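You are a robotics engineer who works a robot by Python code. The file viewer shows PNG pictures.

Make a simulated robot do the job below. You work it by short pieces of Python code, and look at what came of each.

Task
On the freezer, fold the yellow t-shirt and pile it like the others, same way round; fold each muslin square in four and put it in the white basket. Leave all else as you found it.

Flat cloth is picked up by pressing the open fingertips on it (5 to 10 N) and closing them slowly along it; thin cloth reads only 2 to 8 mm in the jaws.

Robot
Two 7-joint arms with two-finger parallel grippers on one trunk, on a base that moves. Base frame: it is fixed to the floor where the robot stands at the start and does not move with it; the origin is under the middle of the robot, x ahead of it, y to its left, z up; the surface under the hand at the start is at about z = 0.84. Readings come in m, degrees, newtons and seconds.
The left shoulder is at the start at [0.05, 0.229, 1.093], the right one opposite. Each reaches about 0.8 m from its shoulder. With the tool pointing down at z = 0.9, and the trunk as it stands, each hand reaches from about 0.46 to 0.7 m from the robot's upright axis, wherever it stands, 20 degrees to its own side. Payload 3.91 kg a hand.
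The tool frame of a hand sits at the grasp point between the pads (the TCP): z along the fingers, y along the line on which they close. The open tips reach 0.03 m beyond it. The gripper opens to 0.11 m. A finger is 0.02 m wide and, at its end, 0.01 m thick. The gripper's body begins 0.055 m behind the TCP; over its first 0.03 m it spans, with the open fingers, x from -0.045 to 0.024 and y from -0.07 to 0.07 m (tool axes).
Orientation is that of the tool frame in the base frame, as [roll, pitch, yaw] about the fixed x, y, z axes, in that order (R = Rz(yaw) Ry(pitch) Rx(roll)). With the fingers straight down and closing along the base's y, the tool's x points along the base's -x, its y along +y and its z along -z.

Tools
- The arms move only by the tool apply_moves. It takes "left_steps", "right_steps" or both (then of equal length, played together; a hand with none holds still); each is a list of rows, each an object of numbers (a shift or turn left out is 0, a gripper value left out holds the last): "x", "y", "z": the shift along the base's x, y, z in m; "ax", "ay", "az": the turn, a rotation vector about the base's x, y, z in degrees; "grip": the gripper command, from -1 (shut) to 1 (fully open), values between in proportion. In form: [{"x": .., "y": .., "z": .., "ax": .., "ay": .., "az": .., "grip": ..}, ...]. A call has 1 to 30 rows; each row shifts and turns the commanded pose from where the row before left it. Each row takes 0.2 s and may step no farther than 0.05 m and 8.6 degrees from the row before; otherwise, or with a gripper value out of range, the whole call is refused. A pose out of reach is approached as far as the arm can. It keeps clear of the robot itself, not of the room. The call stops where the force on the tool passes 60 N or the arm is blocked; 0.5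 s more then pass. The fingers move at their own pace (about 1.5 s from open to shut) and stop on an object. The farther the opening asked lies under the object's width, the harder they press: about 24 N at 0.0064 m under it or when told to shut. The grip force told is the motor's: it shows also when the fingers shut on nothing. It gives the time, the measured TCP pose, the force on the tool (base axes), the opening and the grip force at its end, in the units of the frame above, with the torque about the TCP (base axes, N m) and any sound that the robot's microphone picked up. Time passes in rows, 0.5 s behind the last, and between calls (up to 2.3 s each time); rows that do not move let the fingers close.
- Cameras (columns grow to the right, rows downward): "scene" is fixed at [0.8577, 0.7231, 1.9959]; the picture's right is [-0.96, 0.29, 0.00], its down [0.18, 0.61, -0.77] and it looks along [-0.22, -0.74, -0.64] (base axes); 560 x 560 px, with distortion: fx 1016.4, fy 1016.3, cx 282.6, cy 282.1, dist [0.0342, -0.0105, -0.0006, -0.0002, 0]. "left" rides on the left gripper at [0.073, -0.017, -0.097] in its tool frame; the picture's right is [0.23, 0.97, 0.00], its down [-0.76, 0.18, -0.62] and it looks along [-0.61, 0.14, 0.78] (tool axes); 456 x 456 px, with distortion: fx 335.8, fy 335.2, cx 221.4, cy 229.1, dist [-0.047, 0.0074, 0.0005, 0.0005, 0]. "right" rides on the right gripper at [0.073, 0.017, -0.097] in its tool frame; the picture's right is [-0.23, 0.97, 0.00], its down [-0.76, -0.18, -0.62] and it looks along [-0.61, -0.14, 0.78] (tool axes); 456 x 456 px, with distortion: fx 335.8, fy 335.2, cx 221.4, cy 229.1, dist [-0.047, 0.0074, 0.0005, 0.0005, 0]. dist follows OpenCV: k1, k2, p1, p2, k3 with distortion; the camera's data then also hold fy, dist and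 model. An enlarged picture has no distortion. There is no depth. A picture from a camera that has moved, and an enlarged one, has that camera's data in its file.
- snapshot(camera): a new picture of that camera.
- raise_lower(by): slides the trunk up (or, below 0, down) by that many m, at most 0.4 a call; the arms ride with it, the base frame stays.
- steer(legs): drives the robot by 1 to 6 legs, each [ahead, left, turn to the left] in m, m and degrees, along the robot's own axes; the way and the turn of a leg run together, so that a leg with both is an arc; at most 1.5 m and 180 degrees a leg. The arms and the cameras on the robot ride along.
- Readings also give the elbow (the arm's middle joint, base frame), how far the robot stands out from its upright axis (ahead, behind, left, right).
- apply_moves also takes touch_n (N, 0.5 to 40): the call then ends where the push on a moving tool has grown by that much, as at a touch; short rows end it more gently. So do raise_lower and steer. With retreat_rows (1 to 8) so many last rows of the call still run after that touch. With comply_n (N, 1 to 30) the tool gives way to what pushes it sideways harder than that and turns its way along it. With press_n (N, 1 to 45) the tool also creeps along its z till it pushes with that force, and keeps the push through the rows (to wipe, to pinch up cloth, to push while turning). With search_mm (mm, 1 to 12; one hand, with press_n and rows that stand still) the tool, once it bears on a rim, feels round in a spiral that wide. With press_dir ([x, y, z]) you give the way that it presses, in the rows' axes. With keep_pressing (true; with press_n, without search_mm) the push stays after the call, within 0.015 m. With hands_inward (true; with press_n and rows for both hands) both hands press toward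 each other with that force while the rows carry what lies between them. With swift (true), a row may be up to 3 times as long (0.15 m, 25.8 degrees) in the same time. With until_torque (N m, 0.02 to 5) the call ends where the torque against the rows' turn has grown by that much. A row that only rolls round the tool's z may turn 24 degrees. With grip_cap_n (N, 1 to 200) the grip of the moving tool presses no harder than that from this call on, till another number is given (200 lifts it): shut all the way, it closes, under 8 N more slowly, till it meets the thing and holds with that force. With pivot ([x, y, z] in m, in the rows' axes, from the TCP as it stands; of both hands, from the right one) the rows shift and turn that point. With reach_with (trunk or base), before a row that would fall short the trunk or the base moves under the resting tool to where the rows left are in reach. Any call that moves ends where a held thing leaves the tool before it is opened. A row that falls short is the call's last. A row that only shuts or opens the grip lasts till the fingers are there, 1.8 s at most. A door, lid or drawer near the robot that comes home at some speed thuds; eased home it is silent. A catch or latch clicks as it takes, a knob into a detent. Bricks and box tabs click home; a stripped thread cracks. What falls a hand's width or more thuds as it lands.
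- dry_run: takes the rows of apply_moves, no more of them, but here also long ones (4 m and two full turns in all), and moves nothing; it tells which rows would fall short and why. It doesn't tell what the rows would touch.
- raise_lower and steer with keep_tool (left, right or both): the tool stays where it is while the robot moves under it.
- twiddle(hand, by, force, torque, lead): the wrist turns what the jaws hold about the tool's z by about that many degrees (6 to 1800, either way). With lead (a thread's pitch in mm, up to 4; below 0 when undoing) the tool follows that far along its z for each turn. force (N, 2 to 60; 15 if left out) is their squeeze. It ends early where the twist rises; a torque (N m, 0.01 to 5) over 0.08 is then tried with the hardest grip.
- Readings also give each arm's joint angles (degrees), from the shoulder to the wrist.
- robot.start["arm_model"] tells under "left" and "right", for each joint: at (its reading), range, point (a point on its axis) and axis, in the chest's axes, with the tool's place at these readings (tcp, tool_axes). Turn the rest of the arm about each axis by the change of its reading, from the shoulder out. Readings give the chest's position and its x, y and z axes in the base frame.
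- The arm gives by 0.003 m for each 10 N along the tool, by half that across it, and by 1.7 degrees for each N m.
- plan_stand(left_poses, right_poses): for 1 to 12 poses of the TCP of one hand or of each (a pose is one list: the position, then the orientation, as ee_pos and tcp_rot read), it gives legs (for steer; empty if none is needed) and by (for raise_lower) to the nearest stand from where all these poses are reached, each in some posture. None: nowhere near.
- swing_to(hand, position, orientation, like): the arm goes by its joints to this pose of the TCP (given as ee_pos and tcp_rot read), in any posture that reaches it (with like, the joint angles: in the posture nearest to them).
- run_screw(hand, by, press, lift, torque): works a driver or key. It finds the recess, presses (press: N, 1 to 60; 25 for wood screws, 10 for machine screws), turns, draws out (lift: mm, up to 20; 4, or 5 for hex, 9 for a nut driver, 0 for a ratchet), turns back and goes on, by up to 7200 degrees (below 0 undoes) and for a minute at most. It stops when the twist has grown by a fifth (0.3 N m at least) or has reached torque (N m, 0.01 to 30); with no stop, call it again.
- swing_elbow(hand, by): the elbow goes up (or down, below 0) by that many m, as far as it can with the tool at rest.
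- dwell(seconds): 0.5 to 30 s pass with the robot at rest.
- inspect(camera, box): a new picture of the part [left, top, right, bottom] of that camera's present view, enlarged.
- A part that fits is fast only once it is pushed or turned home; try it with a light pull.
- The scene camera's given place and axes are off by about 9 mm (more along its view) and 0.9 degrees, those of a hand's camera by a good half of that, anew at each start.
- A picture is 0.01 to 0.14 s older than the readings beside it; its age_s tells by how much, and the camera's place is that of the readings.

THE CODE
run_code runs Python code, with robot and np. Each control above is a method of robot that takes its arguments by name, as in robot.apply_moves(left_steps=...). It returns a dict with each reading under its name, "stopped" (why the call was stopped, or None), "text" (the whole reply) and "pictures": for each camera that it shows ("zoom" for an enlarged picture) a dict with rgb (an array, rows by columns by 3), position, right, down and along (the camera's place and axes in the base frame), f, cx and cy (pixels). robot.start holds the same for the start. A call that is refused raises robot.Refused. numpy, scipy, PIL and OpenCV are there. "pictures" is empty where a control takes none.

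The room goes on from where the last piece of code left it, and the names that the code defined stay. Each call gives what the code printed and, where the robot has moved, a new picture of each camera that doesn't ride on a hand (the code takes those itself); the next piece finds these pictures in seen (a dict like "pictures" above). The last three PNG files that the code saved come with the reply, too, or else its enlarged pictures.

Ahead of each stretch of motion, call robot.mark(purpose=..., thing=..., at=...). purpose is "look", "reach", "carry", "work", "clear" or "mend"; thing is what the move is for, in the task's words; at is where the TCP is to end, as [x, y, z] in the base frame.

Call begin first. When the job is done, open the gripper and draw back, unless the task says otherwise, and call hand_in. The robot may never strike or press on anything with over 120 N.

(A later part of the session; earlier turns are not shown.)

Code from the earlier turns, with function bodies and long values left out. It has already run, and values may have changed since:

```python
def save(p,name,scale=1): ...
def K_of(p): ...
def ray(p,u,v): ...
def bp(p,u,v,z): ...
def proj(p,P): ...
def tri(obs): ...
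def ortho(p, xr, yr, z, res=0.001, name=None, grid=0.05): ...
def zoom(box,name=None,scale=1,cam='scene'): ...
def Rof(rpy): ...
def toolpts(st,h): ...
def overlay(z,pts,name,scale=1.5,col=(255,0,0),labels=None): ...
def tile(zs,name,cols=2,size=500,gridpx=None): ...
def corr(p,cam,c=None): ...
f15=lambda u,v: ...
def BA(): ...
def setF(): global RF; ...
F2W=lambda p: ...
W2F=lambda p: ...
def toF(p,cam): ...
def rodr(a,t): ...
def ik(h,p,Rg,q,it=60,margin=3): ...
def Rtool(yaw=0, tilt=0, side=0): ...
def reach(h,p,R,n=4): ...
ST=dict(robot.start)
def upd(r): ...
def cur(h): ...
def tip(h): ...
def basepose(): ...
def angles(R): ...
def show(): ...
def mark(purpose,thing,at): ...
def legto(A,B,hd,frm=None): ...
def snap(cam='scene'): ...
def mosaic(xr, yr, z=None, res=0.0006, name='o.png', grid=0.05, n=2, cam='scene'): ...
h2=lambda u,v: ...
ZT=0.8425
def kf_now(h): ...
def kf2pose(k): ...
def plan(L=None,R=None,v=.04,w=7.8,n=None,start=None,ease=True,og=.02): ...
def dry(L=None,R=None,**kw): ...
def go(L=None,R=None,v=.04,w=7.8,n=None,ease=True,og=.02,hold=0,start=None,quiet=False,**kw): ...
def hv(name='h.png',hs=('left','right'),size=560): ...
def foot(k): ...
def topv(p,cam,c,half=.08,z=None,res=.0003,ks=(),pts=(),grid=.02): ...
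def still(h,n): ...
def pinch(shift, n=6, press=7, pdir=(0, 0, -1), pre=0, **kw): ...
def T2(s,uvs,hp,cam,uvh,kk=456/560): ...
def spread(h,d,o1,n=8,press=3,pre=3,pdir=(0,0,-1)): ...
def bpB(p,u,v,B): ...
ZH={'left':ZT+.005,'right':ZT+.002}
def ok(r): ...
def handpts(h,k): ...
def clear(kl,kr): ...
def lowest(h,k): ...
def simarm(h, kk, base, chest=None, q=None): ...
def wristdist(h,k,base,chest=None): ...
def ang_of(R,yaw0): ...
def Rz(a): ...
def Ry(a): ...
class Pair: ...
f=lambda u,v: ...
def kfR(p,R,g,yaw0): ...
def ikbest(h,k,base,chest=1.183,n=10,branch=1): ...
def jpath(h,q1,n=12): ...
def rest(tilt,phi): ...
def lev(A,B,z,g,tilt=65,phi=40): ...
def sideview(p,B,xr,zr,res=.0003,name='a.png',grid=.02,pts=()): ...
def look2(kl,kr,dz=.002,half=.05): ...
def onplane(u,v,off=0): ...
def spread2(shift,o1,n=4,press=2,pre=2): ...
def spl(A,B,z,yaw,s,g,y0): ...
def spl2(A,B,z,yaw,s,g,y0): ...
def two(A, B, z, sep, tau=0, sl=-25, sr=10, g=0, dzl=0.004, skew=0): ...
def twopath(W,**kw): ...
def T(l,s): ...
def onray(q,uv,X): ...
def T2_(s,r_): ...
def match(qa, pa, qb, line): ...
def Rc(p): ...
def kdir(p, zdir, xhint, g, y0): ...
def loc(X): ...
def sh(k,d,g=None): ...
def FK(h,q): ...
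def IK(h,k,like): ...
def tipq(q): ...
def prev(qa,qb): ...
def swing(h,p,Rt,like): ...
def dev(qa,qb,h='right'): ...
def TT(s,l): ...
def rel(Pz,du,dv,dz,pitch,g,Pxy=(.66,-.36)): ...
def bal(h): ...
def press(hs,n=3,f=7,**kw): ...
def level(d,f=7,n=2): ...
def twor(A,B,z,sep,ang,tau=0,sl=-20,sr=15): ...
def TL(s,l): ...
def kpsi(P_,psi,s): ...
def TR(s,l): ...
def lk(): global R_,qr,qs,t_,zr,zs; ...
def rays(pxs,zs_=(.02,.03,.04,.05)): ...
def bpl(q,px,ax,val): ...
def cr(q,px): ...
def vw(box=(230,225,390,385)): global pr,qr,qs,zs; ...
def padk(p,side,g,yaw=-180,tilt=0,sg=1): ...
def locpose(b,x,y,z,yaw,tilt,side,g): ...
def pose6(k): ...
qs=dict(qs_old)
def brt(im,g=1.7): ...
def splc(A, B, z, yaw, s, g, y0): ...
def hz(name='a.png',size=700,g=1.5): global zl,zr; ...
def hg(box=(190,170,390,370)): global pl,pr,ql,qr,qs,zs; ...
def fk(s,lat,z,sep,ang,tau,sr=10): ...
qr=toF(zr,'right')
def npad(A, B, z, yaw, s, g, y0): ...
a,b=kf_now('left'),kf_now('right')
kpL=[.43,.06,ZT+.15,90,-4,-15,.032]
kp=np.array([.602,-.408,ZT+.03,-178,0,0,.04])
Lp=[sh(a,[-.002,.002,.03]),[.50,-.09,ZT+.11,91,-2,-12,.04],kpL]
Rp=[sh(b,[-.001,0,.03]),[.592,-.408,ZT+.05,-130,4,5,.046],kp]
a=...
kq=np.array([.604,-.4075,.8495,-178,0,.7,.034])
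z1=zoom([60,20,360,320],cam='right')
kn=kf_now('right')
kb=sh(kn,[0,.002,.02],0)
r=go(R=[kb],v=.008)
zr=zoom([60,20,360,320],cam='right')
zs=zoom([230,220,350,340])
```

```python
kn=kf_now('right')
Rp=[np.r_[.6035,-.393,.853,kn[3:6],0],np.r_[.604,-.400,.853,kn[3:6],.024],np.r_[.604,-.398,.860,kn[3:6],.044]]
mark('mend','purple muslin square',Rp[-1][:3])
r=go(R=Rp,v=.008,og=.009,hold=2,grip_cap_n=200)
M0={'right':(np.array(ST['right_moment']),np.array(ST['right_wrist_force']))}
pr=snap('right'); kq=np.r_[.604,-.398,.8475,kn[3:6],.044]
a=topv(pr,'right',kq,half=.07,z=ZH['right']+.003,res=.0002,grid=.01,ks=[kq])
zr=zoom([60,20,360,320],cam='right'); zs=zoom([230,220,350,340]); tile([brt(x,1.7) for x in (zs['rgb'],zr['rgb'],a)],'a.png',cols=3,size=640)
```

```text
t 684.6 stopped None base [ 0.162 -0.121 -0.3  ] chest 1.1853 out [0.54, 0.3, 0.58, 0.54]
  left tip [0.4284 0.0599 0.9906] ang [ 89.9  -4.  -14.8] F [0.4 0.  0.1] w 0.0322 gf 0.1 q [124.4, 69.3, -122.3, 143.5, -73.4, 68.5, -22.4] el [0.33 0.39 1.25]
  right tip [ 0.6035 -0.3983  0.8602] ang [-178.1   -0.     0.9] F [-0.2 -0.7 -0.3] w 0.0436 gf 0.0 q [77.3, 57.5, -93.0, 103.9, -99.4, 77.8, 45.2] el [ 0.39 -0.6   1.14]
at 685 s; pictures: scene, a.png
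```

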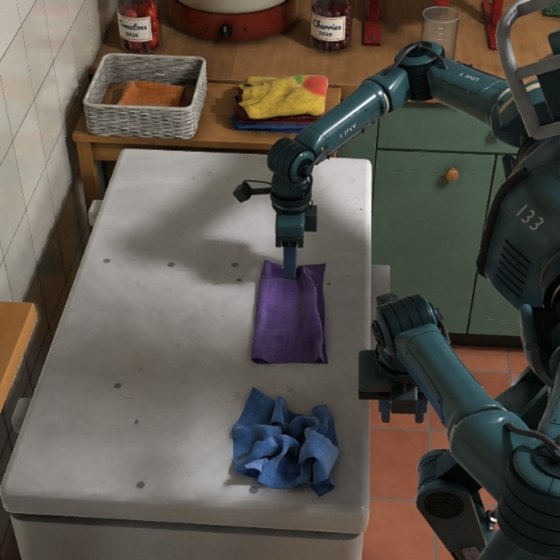

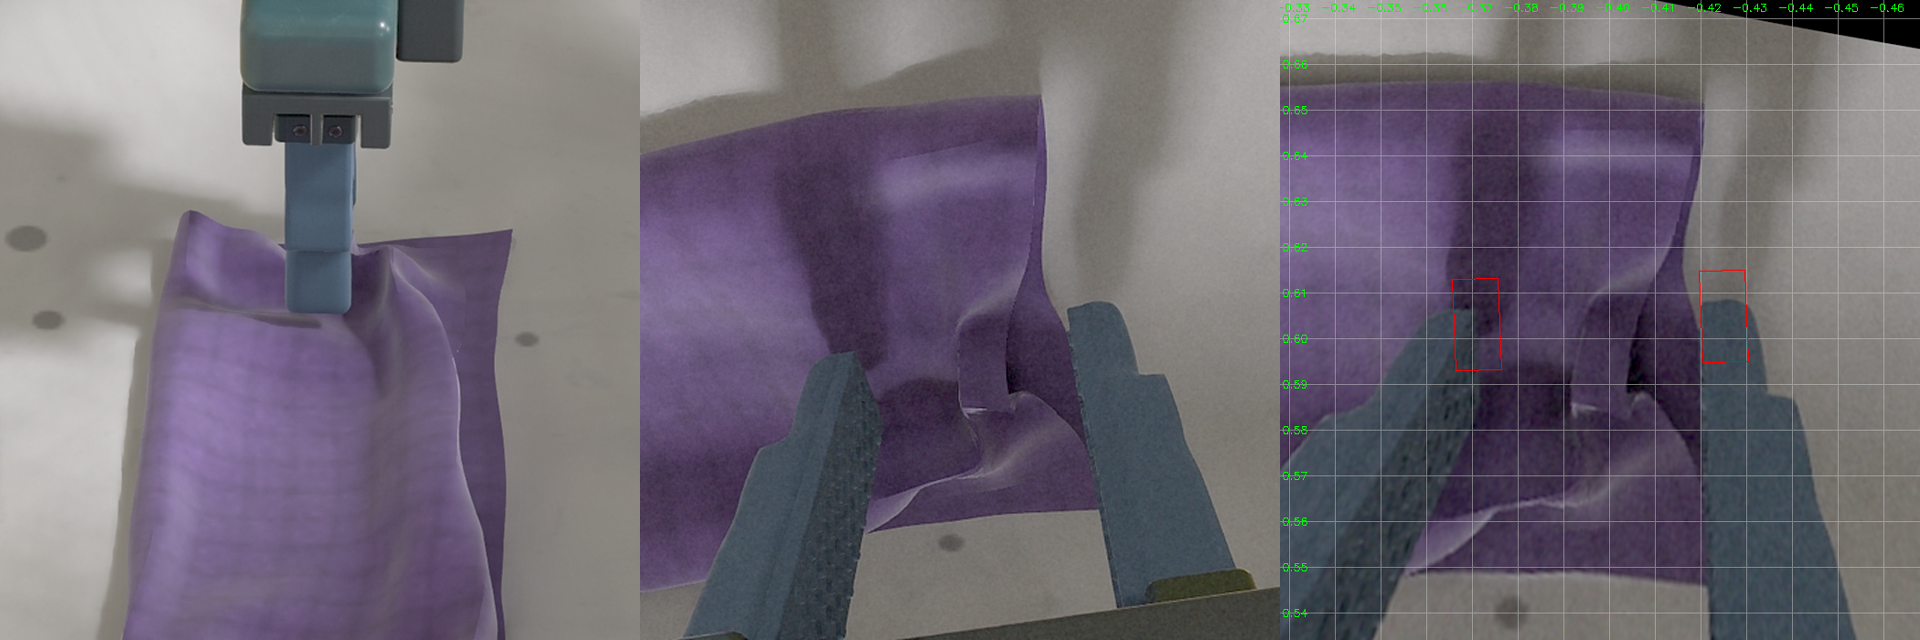

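```python
kq=np.array([.602,-.3905,.8495,-178,0,.3,.041])
mark('mend','purple muslin square',kq[:3])
r=go(R=[sh(kq,[0,-.001,.007]),kq],v=.006,quiet=True)
r=press(['right'],n=5,f=7); show(); o=bal('right')
zr=zoom([130,90,320,280],cam='right'); save({'rgb':brt(zr['rgb'],2)},'a.png',1.6)
```

```text
t 687.1 stopped None base [ 0.162 -0.121 -0.3  ] chest 1.1853 out [0.54, 0.3, 0.58, 0.54]
  left tip [0.4278 0.06   0.9905] ang [ 89.9  -4.  -14.8] F [ 0.5 -0.1  0.1] w 0.0322 gf 0.2 q [124.4, 69.3, -122.3, 143.5, -73.5, 68.5, -22.4] el [0.33 0.39 1.25]
  right tip [ 0.6028 -0.3902  0.8469] ang [-178.     0.2   -0.2] F [-1.2 -1.4  5.9] w 0.0407 gf 0.1 q [76.0, 55.6, -93.8, 103.6, -101.8, 77.0, 47.2] el [ 0.4  -0.6   1.14]
right Fz 6.2 centre of pressure along tool y 0.0043 finger at 0.0255 y [ 0.03 -1.    0.  ]
at 687 s; pictures: scene, a.png
```

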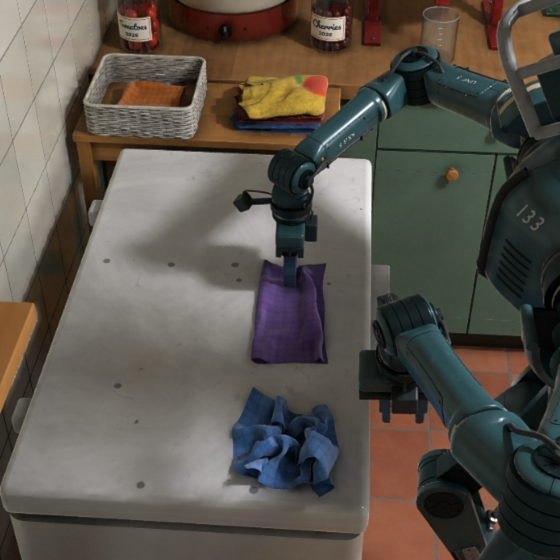

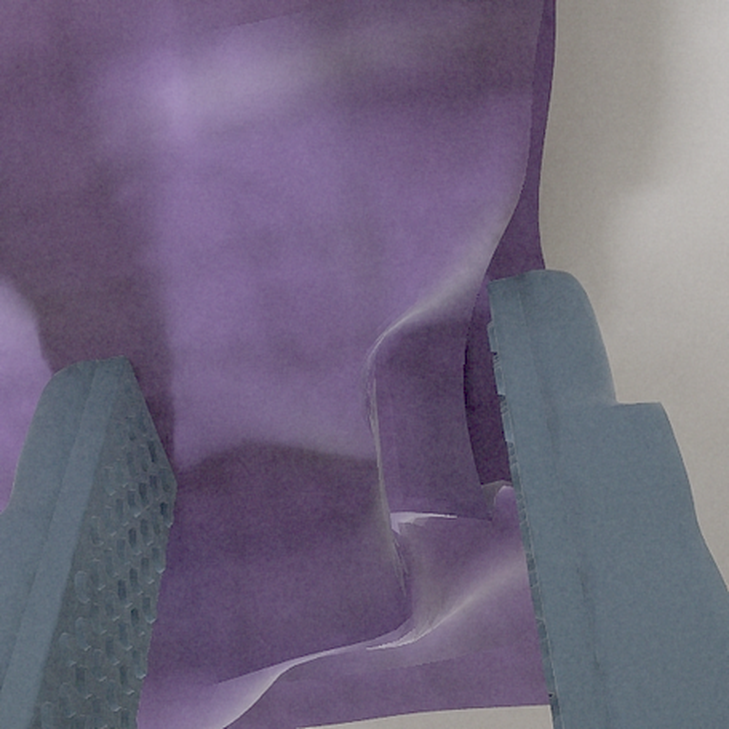

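```python
mark('work','purple muslin square',tip('right')+[0,.017,0])
r=pinch({'right':(-.0005,.017)},n=8,press=8)
z1=zoom([60,20,360,320],cam='right')
r=upd(robot.apply_moves(right_steps=[dict(grip=-1)]*2,grip_cap_n=20)); show()
kn=kf_now('right'); kb=sh(kn,[0,.002,.02],0)
r=go(R=[kb],v=.008)
zr=zoom([60,20,360,320],cam='right'); zs=zoom([230,220,350,340]); tile([brt(z['rgb'],1.7) for z in (zs,z1,zr)],'a.png',cols=3,size=640)
```

```text
t 689.3 stopped None base [ 0.162 -0.121 -0.3  ] chest 1.1853 out [0.54, 0.3, 0.58, 0.53]
  left tip [0.4279 0.06   0.9907] ang [ 89.9  -4.  -14.8] F [ 0.4 -0.   0. ] w 0.0322 gf 0.0 q [124.4, 69.3, -122.3, 143.5, -73.4, 68.5, -22.4] el [0.33 0.39 1.25]
  right tip [ 0.6032 -0.3741  0.8469] ang [-178.1    0.3    0. ] F [ 0.3 -2.5  7.9] w 0.0049 gf 4.5 q [75.8, 53.6, -93.6, 103.9, -102.2, 77.4, 49.6] el [ 0.41 -0.59  1.14]
t 689.8 stopped None base [ 0.162 -0.121 -0.3  ] chest 1.1853 out [0.54, 0.3, 0.58, 0.53]
  left tip [0.4279 0.06   0.9907] ang [ 89.9  -4.  -14.8] F [ 0.5 -0.1  0.1] w 0.0322 gf 0.1 q [124.4, 69.3, -122.3, 143.5, -73.4, 68.5, -22.4] el [0.33 0.39 1.25]
  right tip [ 0.6031 -0.3735  0.847 ] ang [-178.1    0.6    0. ] F [ 0.1 -2.4  7.9] w 0.0034 gf 23.3 q [75.8, 53.6, -93.6, 104.2, -102.5, 77.2, 50.0] el [ 0.41 -0.59  1.14]
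t 691.0 stopped None base [ 0.162 -0.121 -0.3  ] chest 1.1853 out [0.54, 0.3, 0.58, 0.53]
  left tip [0.4284 0.0599 0.9907] ang [ 89.9  -4.  -14.8] F [ 0.5 -0.2  0. ] w 0.0322 gf 0.0 q [124.5, 69.3, -122.3, 143.5, -73.4, 68.6, -22.4] el [0.33 0.39 1.25]
  right tip [ 0.6017 -0.3712  0.8623] ang [-1.781e+02  3.000e-01  1.000e-01] F [ 0.1 -0.8 -0.2] w 0.0034 gf 23.5 q [77.2, 54.0, -92.6, 105.5, -101.1, 79.3, 50.4] el [ 0.41 -0.59  1.14]
at 691 s; pictures: scene, a.png
```

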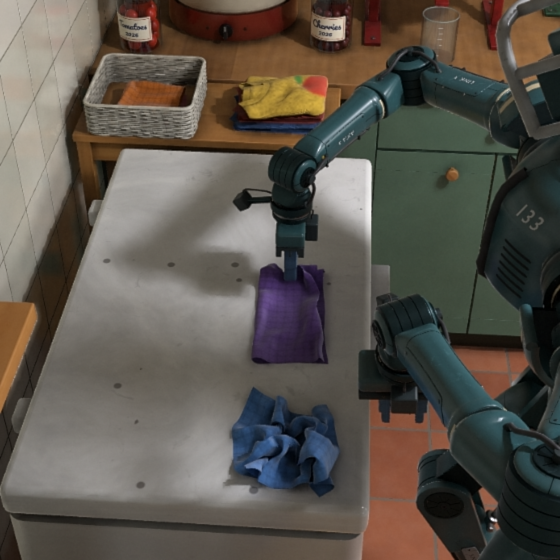

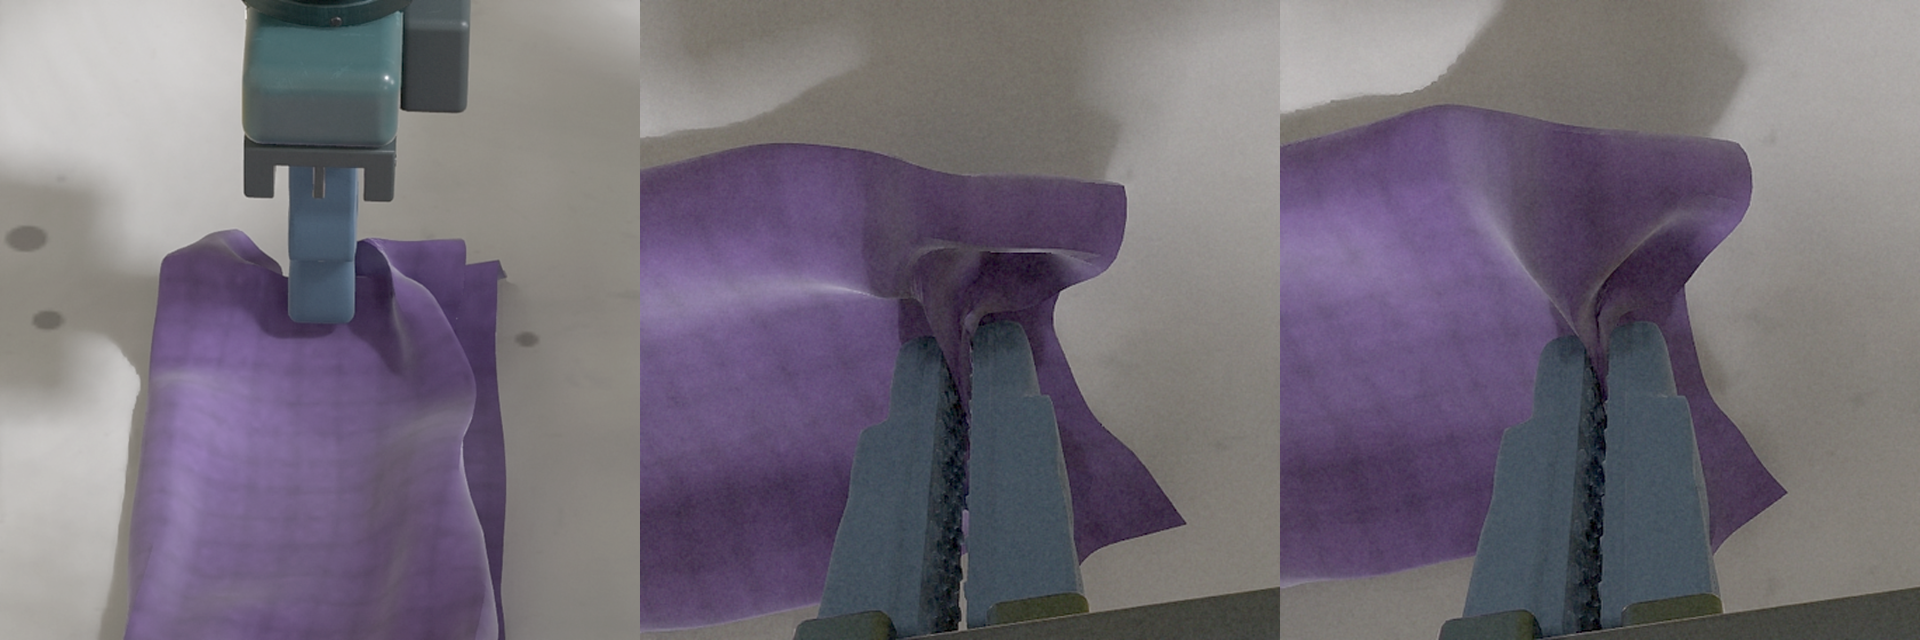

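```python
Rp=[[.601,-.368,ZT+.05,-178,0,-6,0],[.601,-.352,ZT+.078,-178,0,-19,0],[.600,-.312,ZT+.080,-178,0,-32,0]]
r=dry(R=Rp+[[.598,-.25,ZT+.055,-178,0,-48,0],[.597,-.22,ZT+.024,-178,0,-50,0]])
mark('work','purple muslin square',[.597,-.22,ZT+.024])
r=go(R=Rp,v=.015,w=5)
def vw(box=(230,225,390,385),g=1.5):
    global zs,qs,pr,qr
    zs=zoom(box); qs=toF(zs,'scene'); pr=snap('right'); qr=toF(pr,'right')
    tile([brt(zs['rgb'],g),brt(pr['rgb'],g)],'a.png',size=800)
vw((215,220,375,380))
```

```text
N 9 every row is in reach
t 693.2 stopped None base [ 0.162 -0.121 -0.3  ] chest 1.1843 out [0.54, 0.3, 0.58, 0.4]
  left tip [0.4282 0.0599 0.9905] ang [ 89.9  -4.1 -14.8] F [0.3 0.3 0.6] w 0.0322 gf 0.0 q [124.6, 69.3, -122.2, 143.5, -73.2, 68.7, -22.4] el [0.33 0.39 1.25]
  right tip [ 0.6003 -0.3118  0.9233] ang [-1.777e+02 -1.000e-01 -3.200e+01] F [-0.  -0.8 -0.4] w 0.0034 gf 23.1 q [95.3, 24.1, -110.1, 99.5, -96.6, 102.5, 72.1] el [ 0.5  -0.46  1.2 ]
at 693 s; pictures: scene, a.png
```

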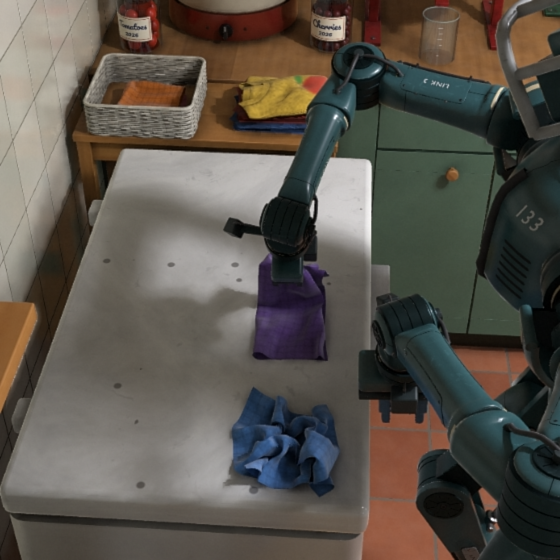

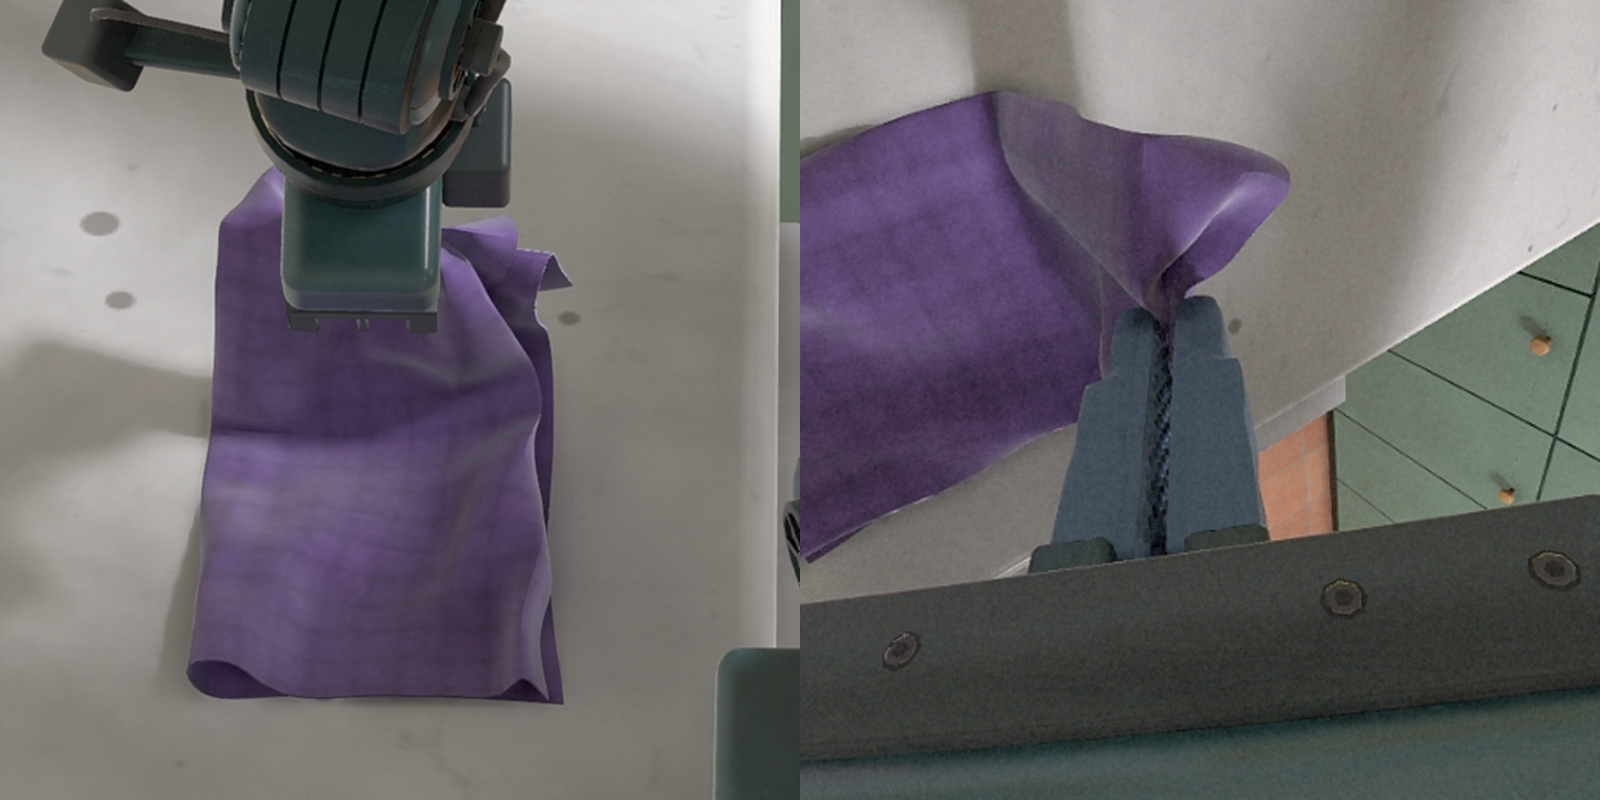

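```python
for px,z in(((212,435),.01),((190,680),.008),((563,703),.002),((370,698),.003)):
    print(px,np.round(bpl(qs,(px[0]*.7,px[1]*.7),2,ZT+z)-[0,0,ZT],3))
Rp=[[.598,-.277,ZT+.076,-178,0,-42,0],[.596,-.248,ZT+.056,-178,0,-48,0],[.595,-.234,ZT+.038,-178,0,-50,0]]
r=go(R=Rp,v=.013,w=4)
vw((215,240,375,400))
```

```text
(212, 435) [ 0.654 -0.295  0.01 ]
(190, 680) [ 0.652 -0.179  0.008]
(563, 703) [ 0.532 -0.183  0.002]
(370, 698) [ 0.594 -0.18   0.003]
t 695.7 stopped None base [ 0.162 -0.121 -0.3  ] chest 1.186 out [0.53, 0.3, 0.58, 0.3]
  left tip [0.4284 0.0599 0.9905] ang [ 89.9  -4.  -14.8] F [0.2 0.1 0.4] w 0.0322 gf 0.1 q [124.4, 69.3, -122.4, 143.6, -73.6, 68.5, -22.4] el [0.33 0.39 1.25]
  right tip [ 0.5947 -0.2342  0.8799] ang [-178.2    0.2  -49.9] F [-0.2 -0.9 -0.5] w 0.0034 gf 24.0 q [91.8, -5.5, -125.1, 76.5, -88.5, 105.4, 77.5] el [ 0.52 -0.31  1.18]
at 696 s; pictures: scene, a.png
```

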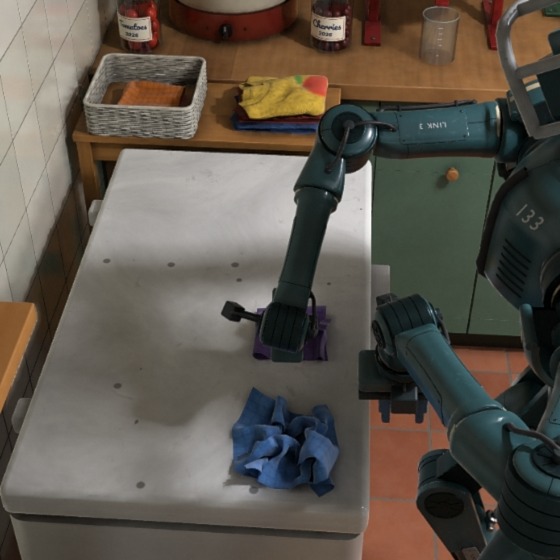

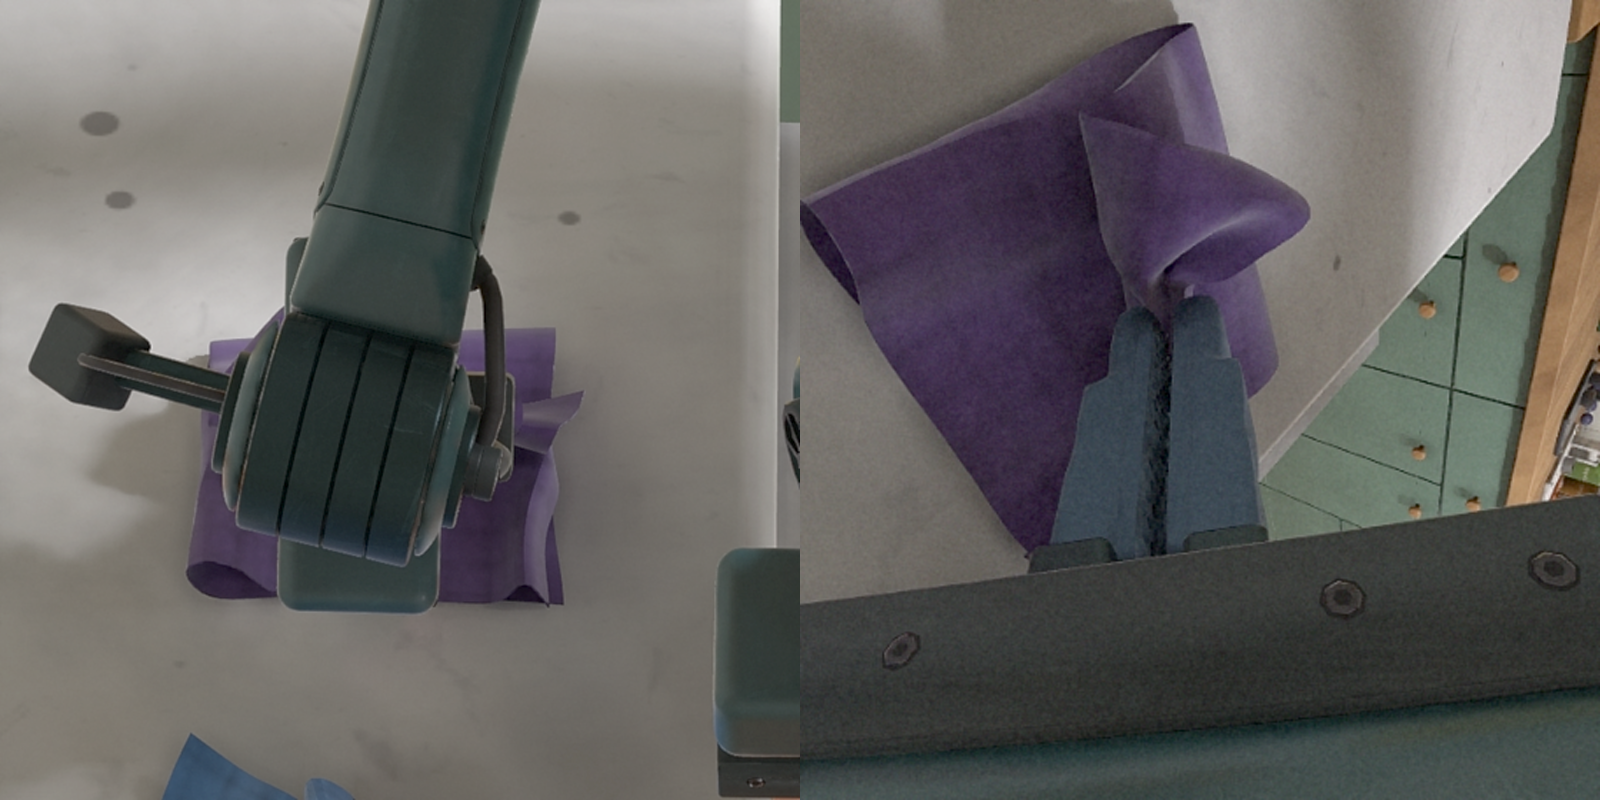

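```python
kfin=np.array([.595,-.222,ZT+.025,-178,0,-50,0]); Rk=kf2pose(kfin)[1]
ko=sh(kfin,Rk[:,1]*.017,.034)
r=go(R=[kfin],v=.008,quiet=True)
mark('clear','purple muslin square',ko[:3])
r=go(R=[ko],og=.008,hold=1,quiet=True); z1=snap('right')
Rp=[sh(ko,[0,.022,.001],.036),[.595,-.205,ZT+.06,-178,0,-38,.04],[.595,-.218,ZT+.078,-178,0,-12,.045],[.595,-.237,ZT+.07,-178,0,12,.05]]
r=go(R=Rp,v=.016,grip_cap_n=200)
vw((225,265,355,395)); save({'rgb':brt(z1['rgb'],1.5)},'b.png',1.3)
```

```text
t 701.0 stopped None base [ 0.162 -0.121 -0.3  ] chest 1.186 out [0.53, 0.3, 0.58, 0.48]
  left tip [0.4283 0.0599 0.9906] ang [ 89.9  -4.  -14.8] F [ 0.5 -0.   0.3] w 0.0322 gf 0.0 q [124.4, 69.3, -122.4, 143.6, -73.6, 68.4, -22.4] el [0.33 0.39 1.25]
  right tip [ 0.5959 -0.2371  0.9124] ang [-177.8    0.2   12. ] F [ 0.3 -0.3 -0.6] w 0.0493 gf 0.0 q [92.0, 41.3, -103.3, 107.7, -87.2, 67.1, 62.5] el [ 0.46 -0.54  1.19]
at 701 s; pictures: scene, a.png, b.png
```

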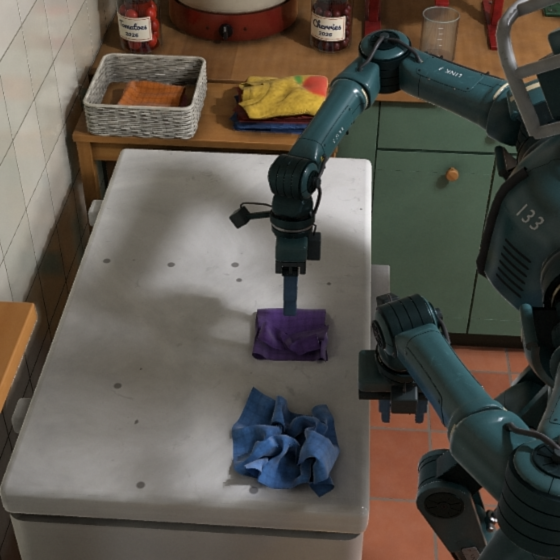

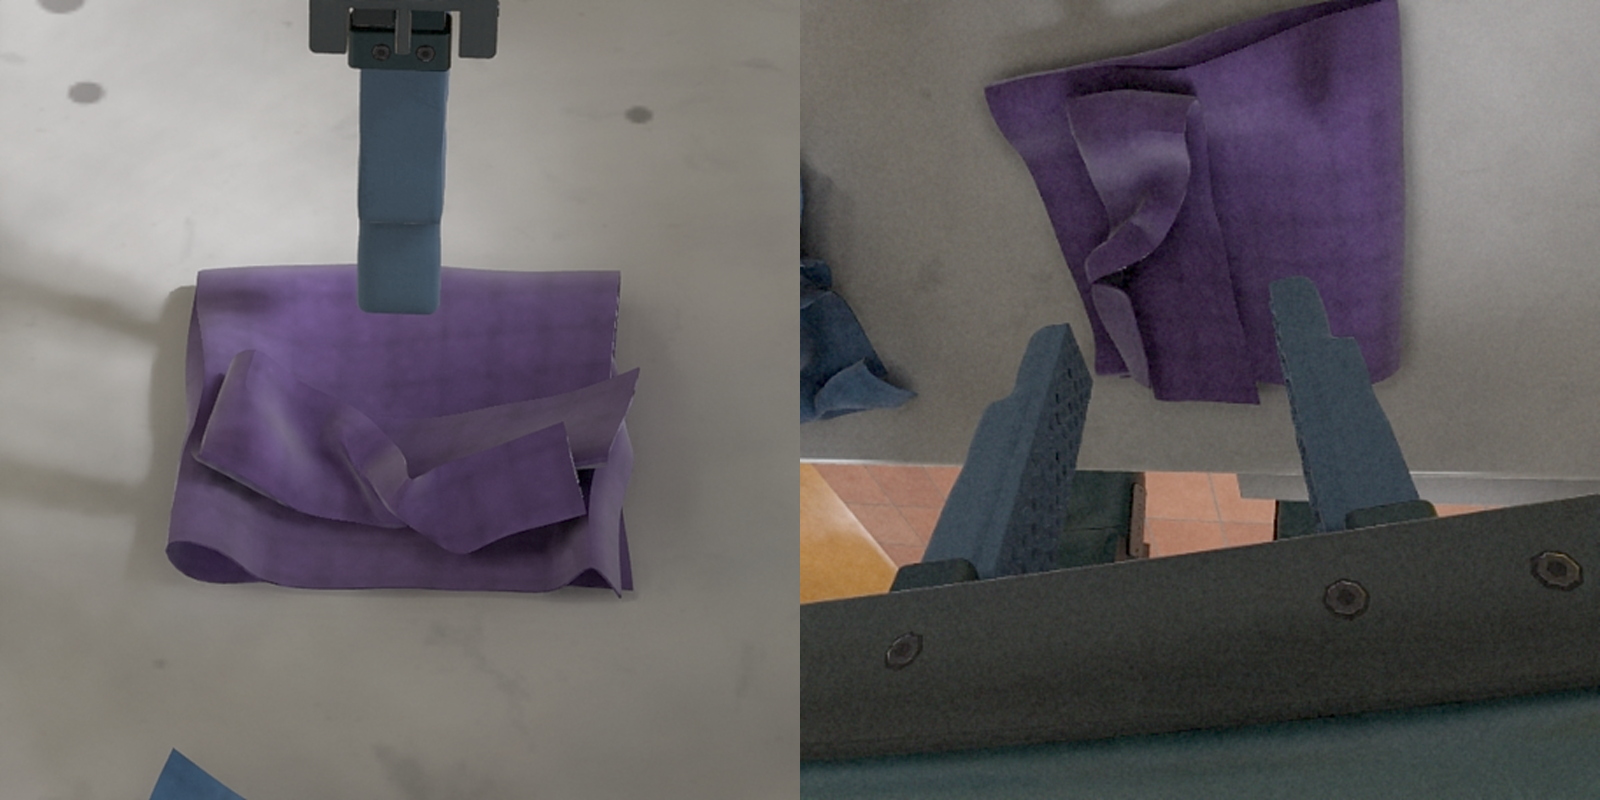

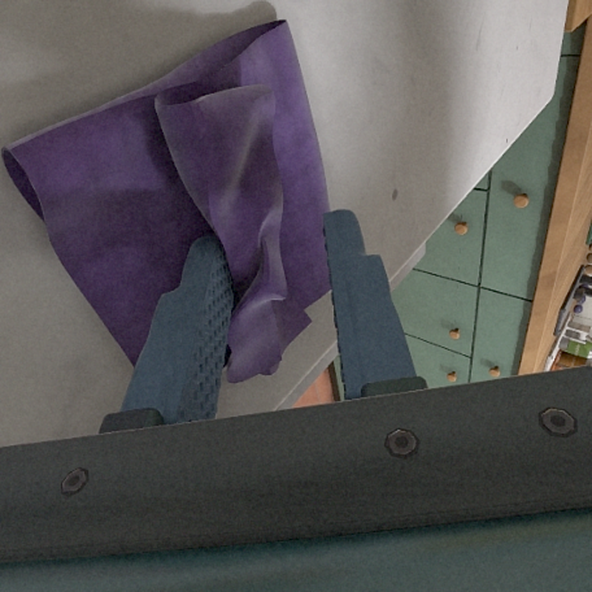

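```python
for nm,s,r_ in (('far hem end',(250,350),(1196,97)),('fold far',(198,458),(1070,98)),('outer near corner',(639,368),(1259,403)),('near fold',(603,466),(1155,400)),('inner hem mid',(345,405),(1170,215)),('low far corner',(168,545),(986,90)),('2nd fold near',(620,272),(1399,372)),('2nd fold far',(198,271),(1397,2))):
    X,e=TR(s,r_); print(nm,np.round(X-[0,0,ZT],4),round(e,4))
zr=zoom([130,30,290,190],cam='right'); z2=zoom([250,310,330,390]); tile([brt(z2['rgb'],1.8),brt(zr['rgb'],1.8)],'b.png',size=800)
```

```text
far hem end [ 0.6415 -0.2415  0.0242] 0.0027
fold far [ 0.646  -0.2047  0.0207] 0.0004
outer near corner [ 0.5338 -0.2453  0.0216] 0.0009
near fold [ 0.5391 -0.2063  0.0253] 0.001
inner hem mid [ 0.6093 -0.2268  0.0218] 0.0002
low far corner [ 0.6516 -0.1768  0.0156] 0.0004
2nd fold near [ 0.5393 -0.2955  0.0117] 0.0003
2nd fold far [ 0.6532 -0.293   0.0075] 0.0007
at 701 s; pictures: b.png
```

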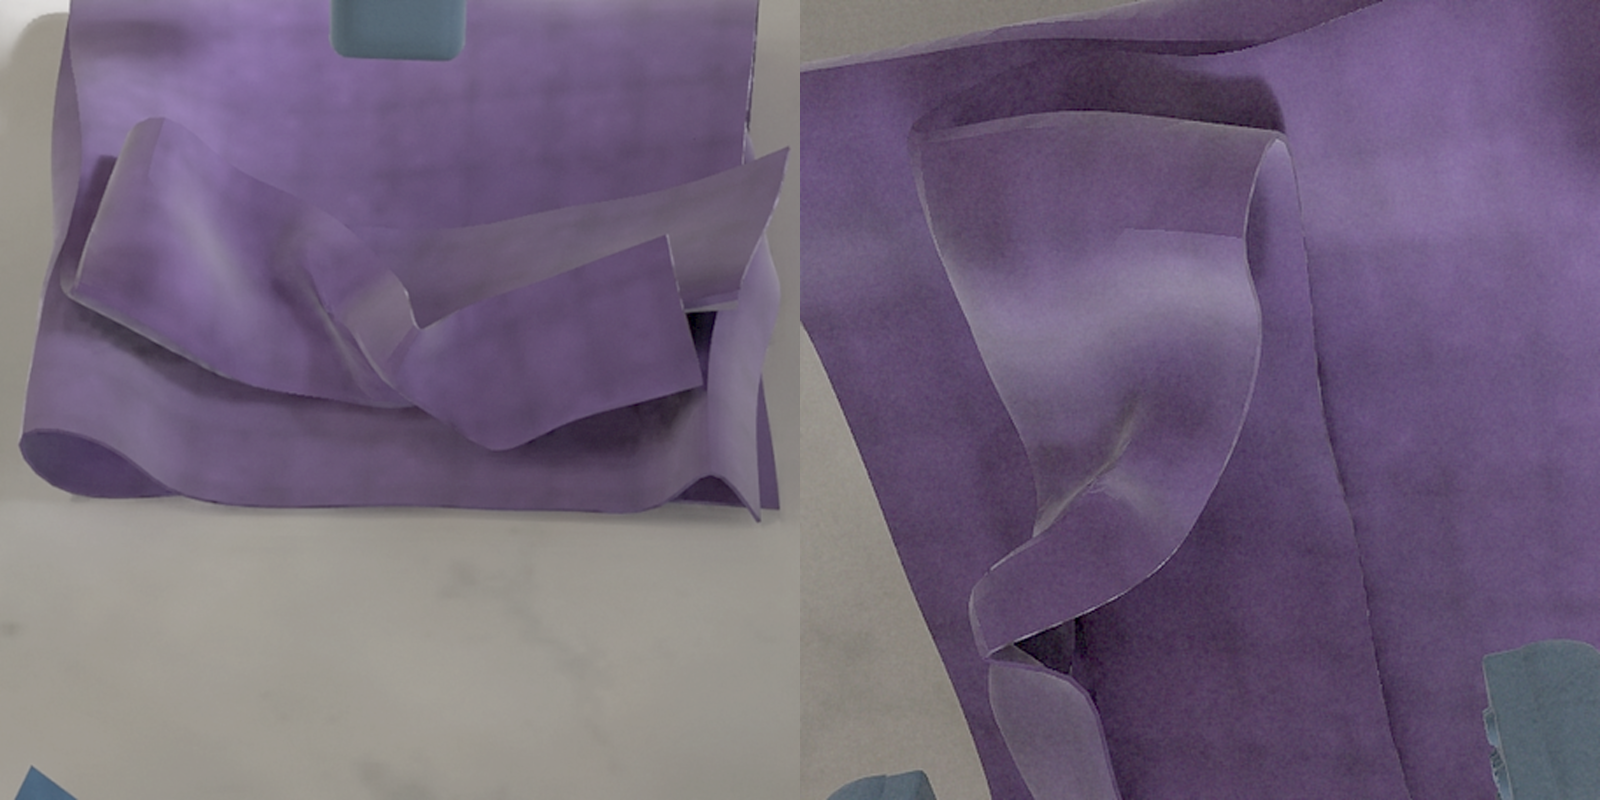

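```python
A_=.634
Rp=[padk((.627,-.260,.045),20,.054,-178),padk((A_,-.254,.0195),25,.056,-178),padk((A_,-.238,.021),25,.056,-178),padk((A_,-.227,.032),25,.056,-178),padk((A_,-.213,.040),22,.054,-178)]
mark('work','purple muslin square',Rp[-1][:3])
r=go(R=Rp,v=.009,hold=0)
vw((225,265,355,395))
```

```text
t 704.1 stopped None base [ 0.162 -0.121 -0.3  ] chest 1.1839 out [0.57, 0.3, 0.58, 0.46]
  left tip [0.4282 0.06   0.9906] ang [ 89.9  -4.  -14.8] F [0.6 0.1 0.3] w 0.0322 gf 0.1 q [124.6, 69.3, -122.1, 143.5, -73.1, 68.7, -22.5] el [0.33 0.39 1.25]
  right tip [ 0.6318 -0.1875  0.8924] ang [-178.4   -0.2   21.8] F [ 0.3 -0.8 -0.2] w 0.0554 gf 0.1 q [86.4, 35.4, -100.9, 96.5, -82.3, 58.7, 55.3] el [ 0.48 -0.52  1.16]
at 704 s; pictures: scene, a.png
```

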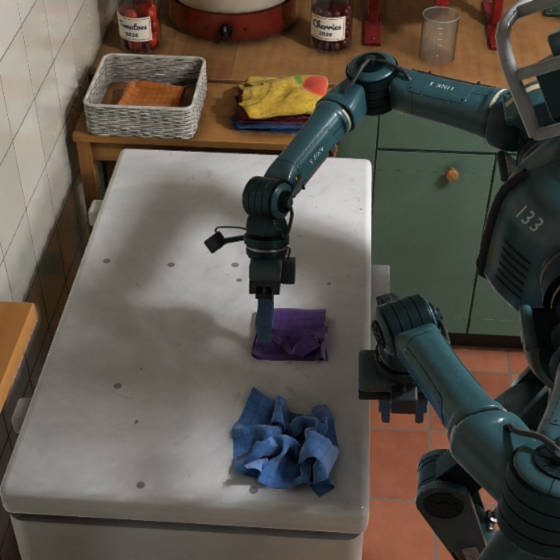

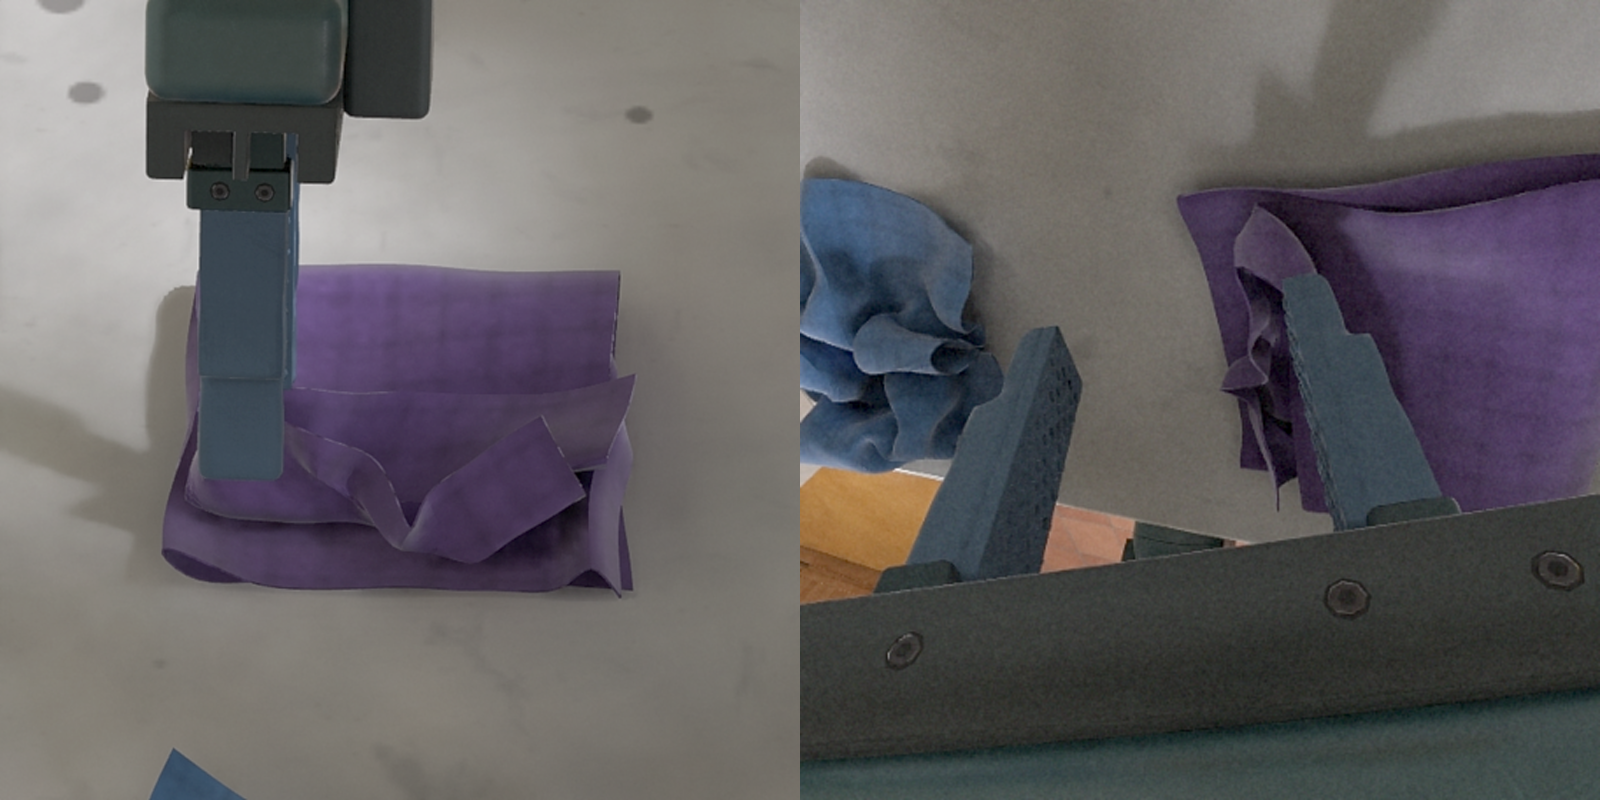

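```python
Rp=[padk((.630,-.194,.039),16,.048,-178),padk((.624,-.178,.031),10,.04,-178),padk((.620,-.170,.019),5,.036,-178)]
r=go(R=Rp,v=.009,hold=1)
vw((225,265,355,395))
```

```text
t 706.2 stopped None base [ 0.162 -0.121 -0.3  ] chest 1.1838 out [0.56, 0.3, 0.58, 0.38]
  left tip [0.4283 0.0598 0.9906] ang [ 89.9  -4.  -14.8] F [0.9 0.2 0.4] w 0.0322 gf 0.0 q [124.7, 69.3, -122.1, 143.5, -73.1, 68.7, -22.5] el [0.33 0.39 1.25]
  right tip [ 0.62   -0.152   0.8629] ang [-177.8   -0.     5.3] F [ 0.2 -0.7 -0.3] w 0.0355 gf 0.0 q [89.9, 19.0, -108.4, 91.0, -88.6, 66.5, 68.9] el [ 0.51 -0.44  1.18]
at 706 s; pictures: scene, a.png
```

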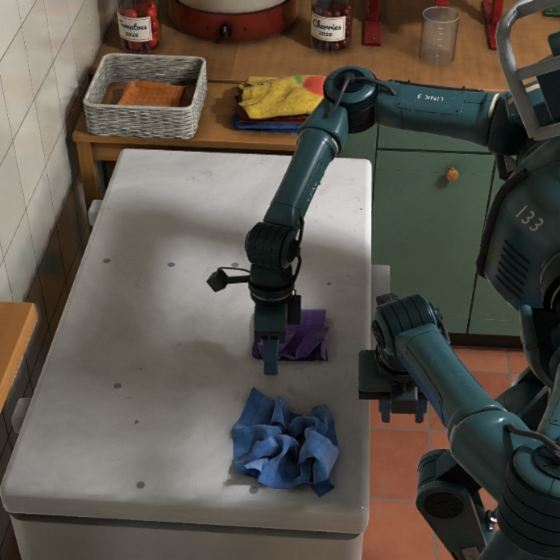

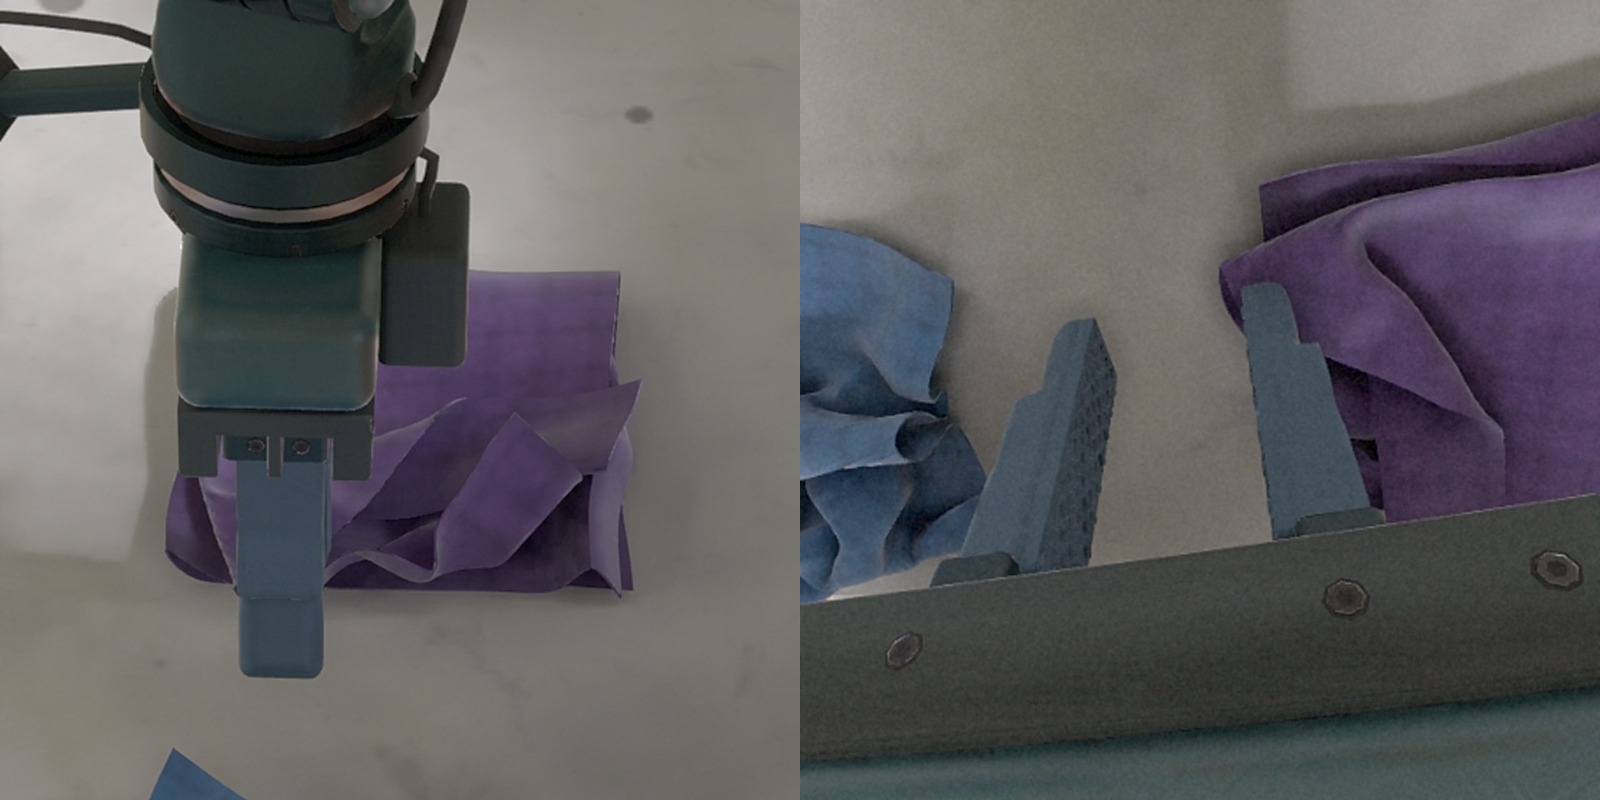

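```python
for nm,s,r_ in (('hem corner',(466,398),(1503,437)),('hem mid',(405,462),(1420,398)),('hem',(350,523),(1335,360))):
    X,e=TR(s,r_); print(nm,np.round(X-[0,0,ZT],4),round(e,4))
for px in ((1360,235),(1440,335),(1503,437)):
    print(px,[np.round(bpl(qr,cr(qr,px),2,ZT+z)-[0,0,ZT],3) for z in (.02,.03)])
zr=zoom([230,80,430,280],cam='right'); z2=zoom([260,305,335,380]); tile([brt(z2['rgb'],1.8),brt(zr['rgb'],1.8)],'b.png',size=800)
```

```text
hem corner [ 0.5771 -0.2352  0.0213] 0.0011
hem mid [ 0.5912 -0.2131  0.0185] 0.0016
hem [ 0.6041 -0.1915  0.0153] 0.0014
(1360, 235) [array([ 0.64 , -0.197,  0.02 ]), array([ 0.645, -0.196,  0.03 ])]
(1440, 335) [array([ 0.612, -0.216,  0.02 ]), array([ 0.619, -0.213,  0.03 ])]
(1503, 437) [array([ 0.576, -0.235,  0.02 ]), array([ 0.586, -0.231,  0.03 ])]
at 706 s; pictures: b.png
```

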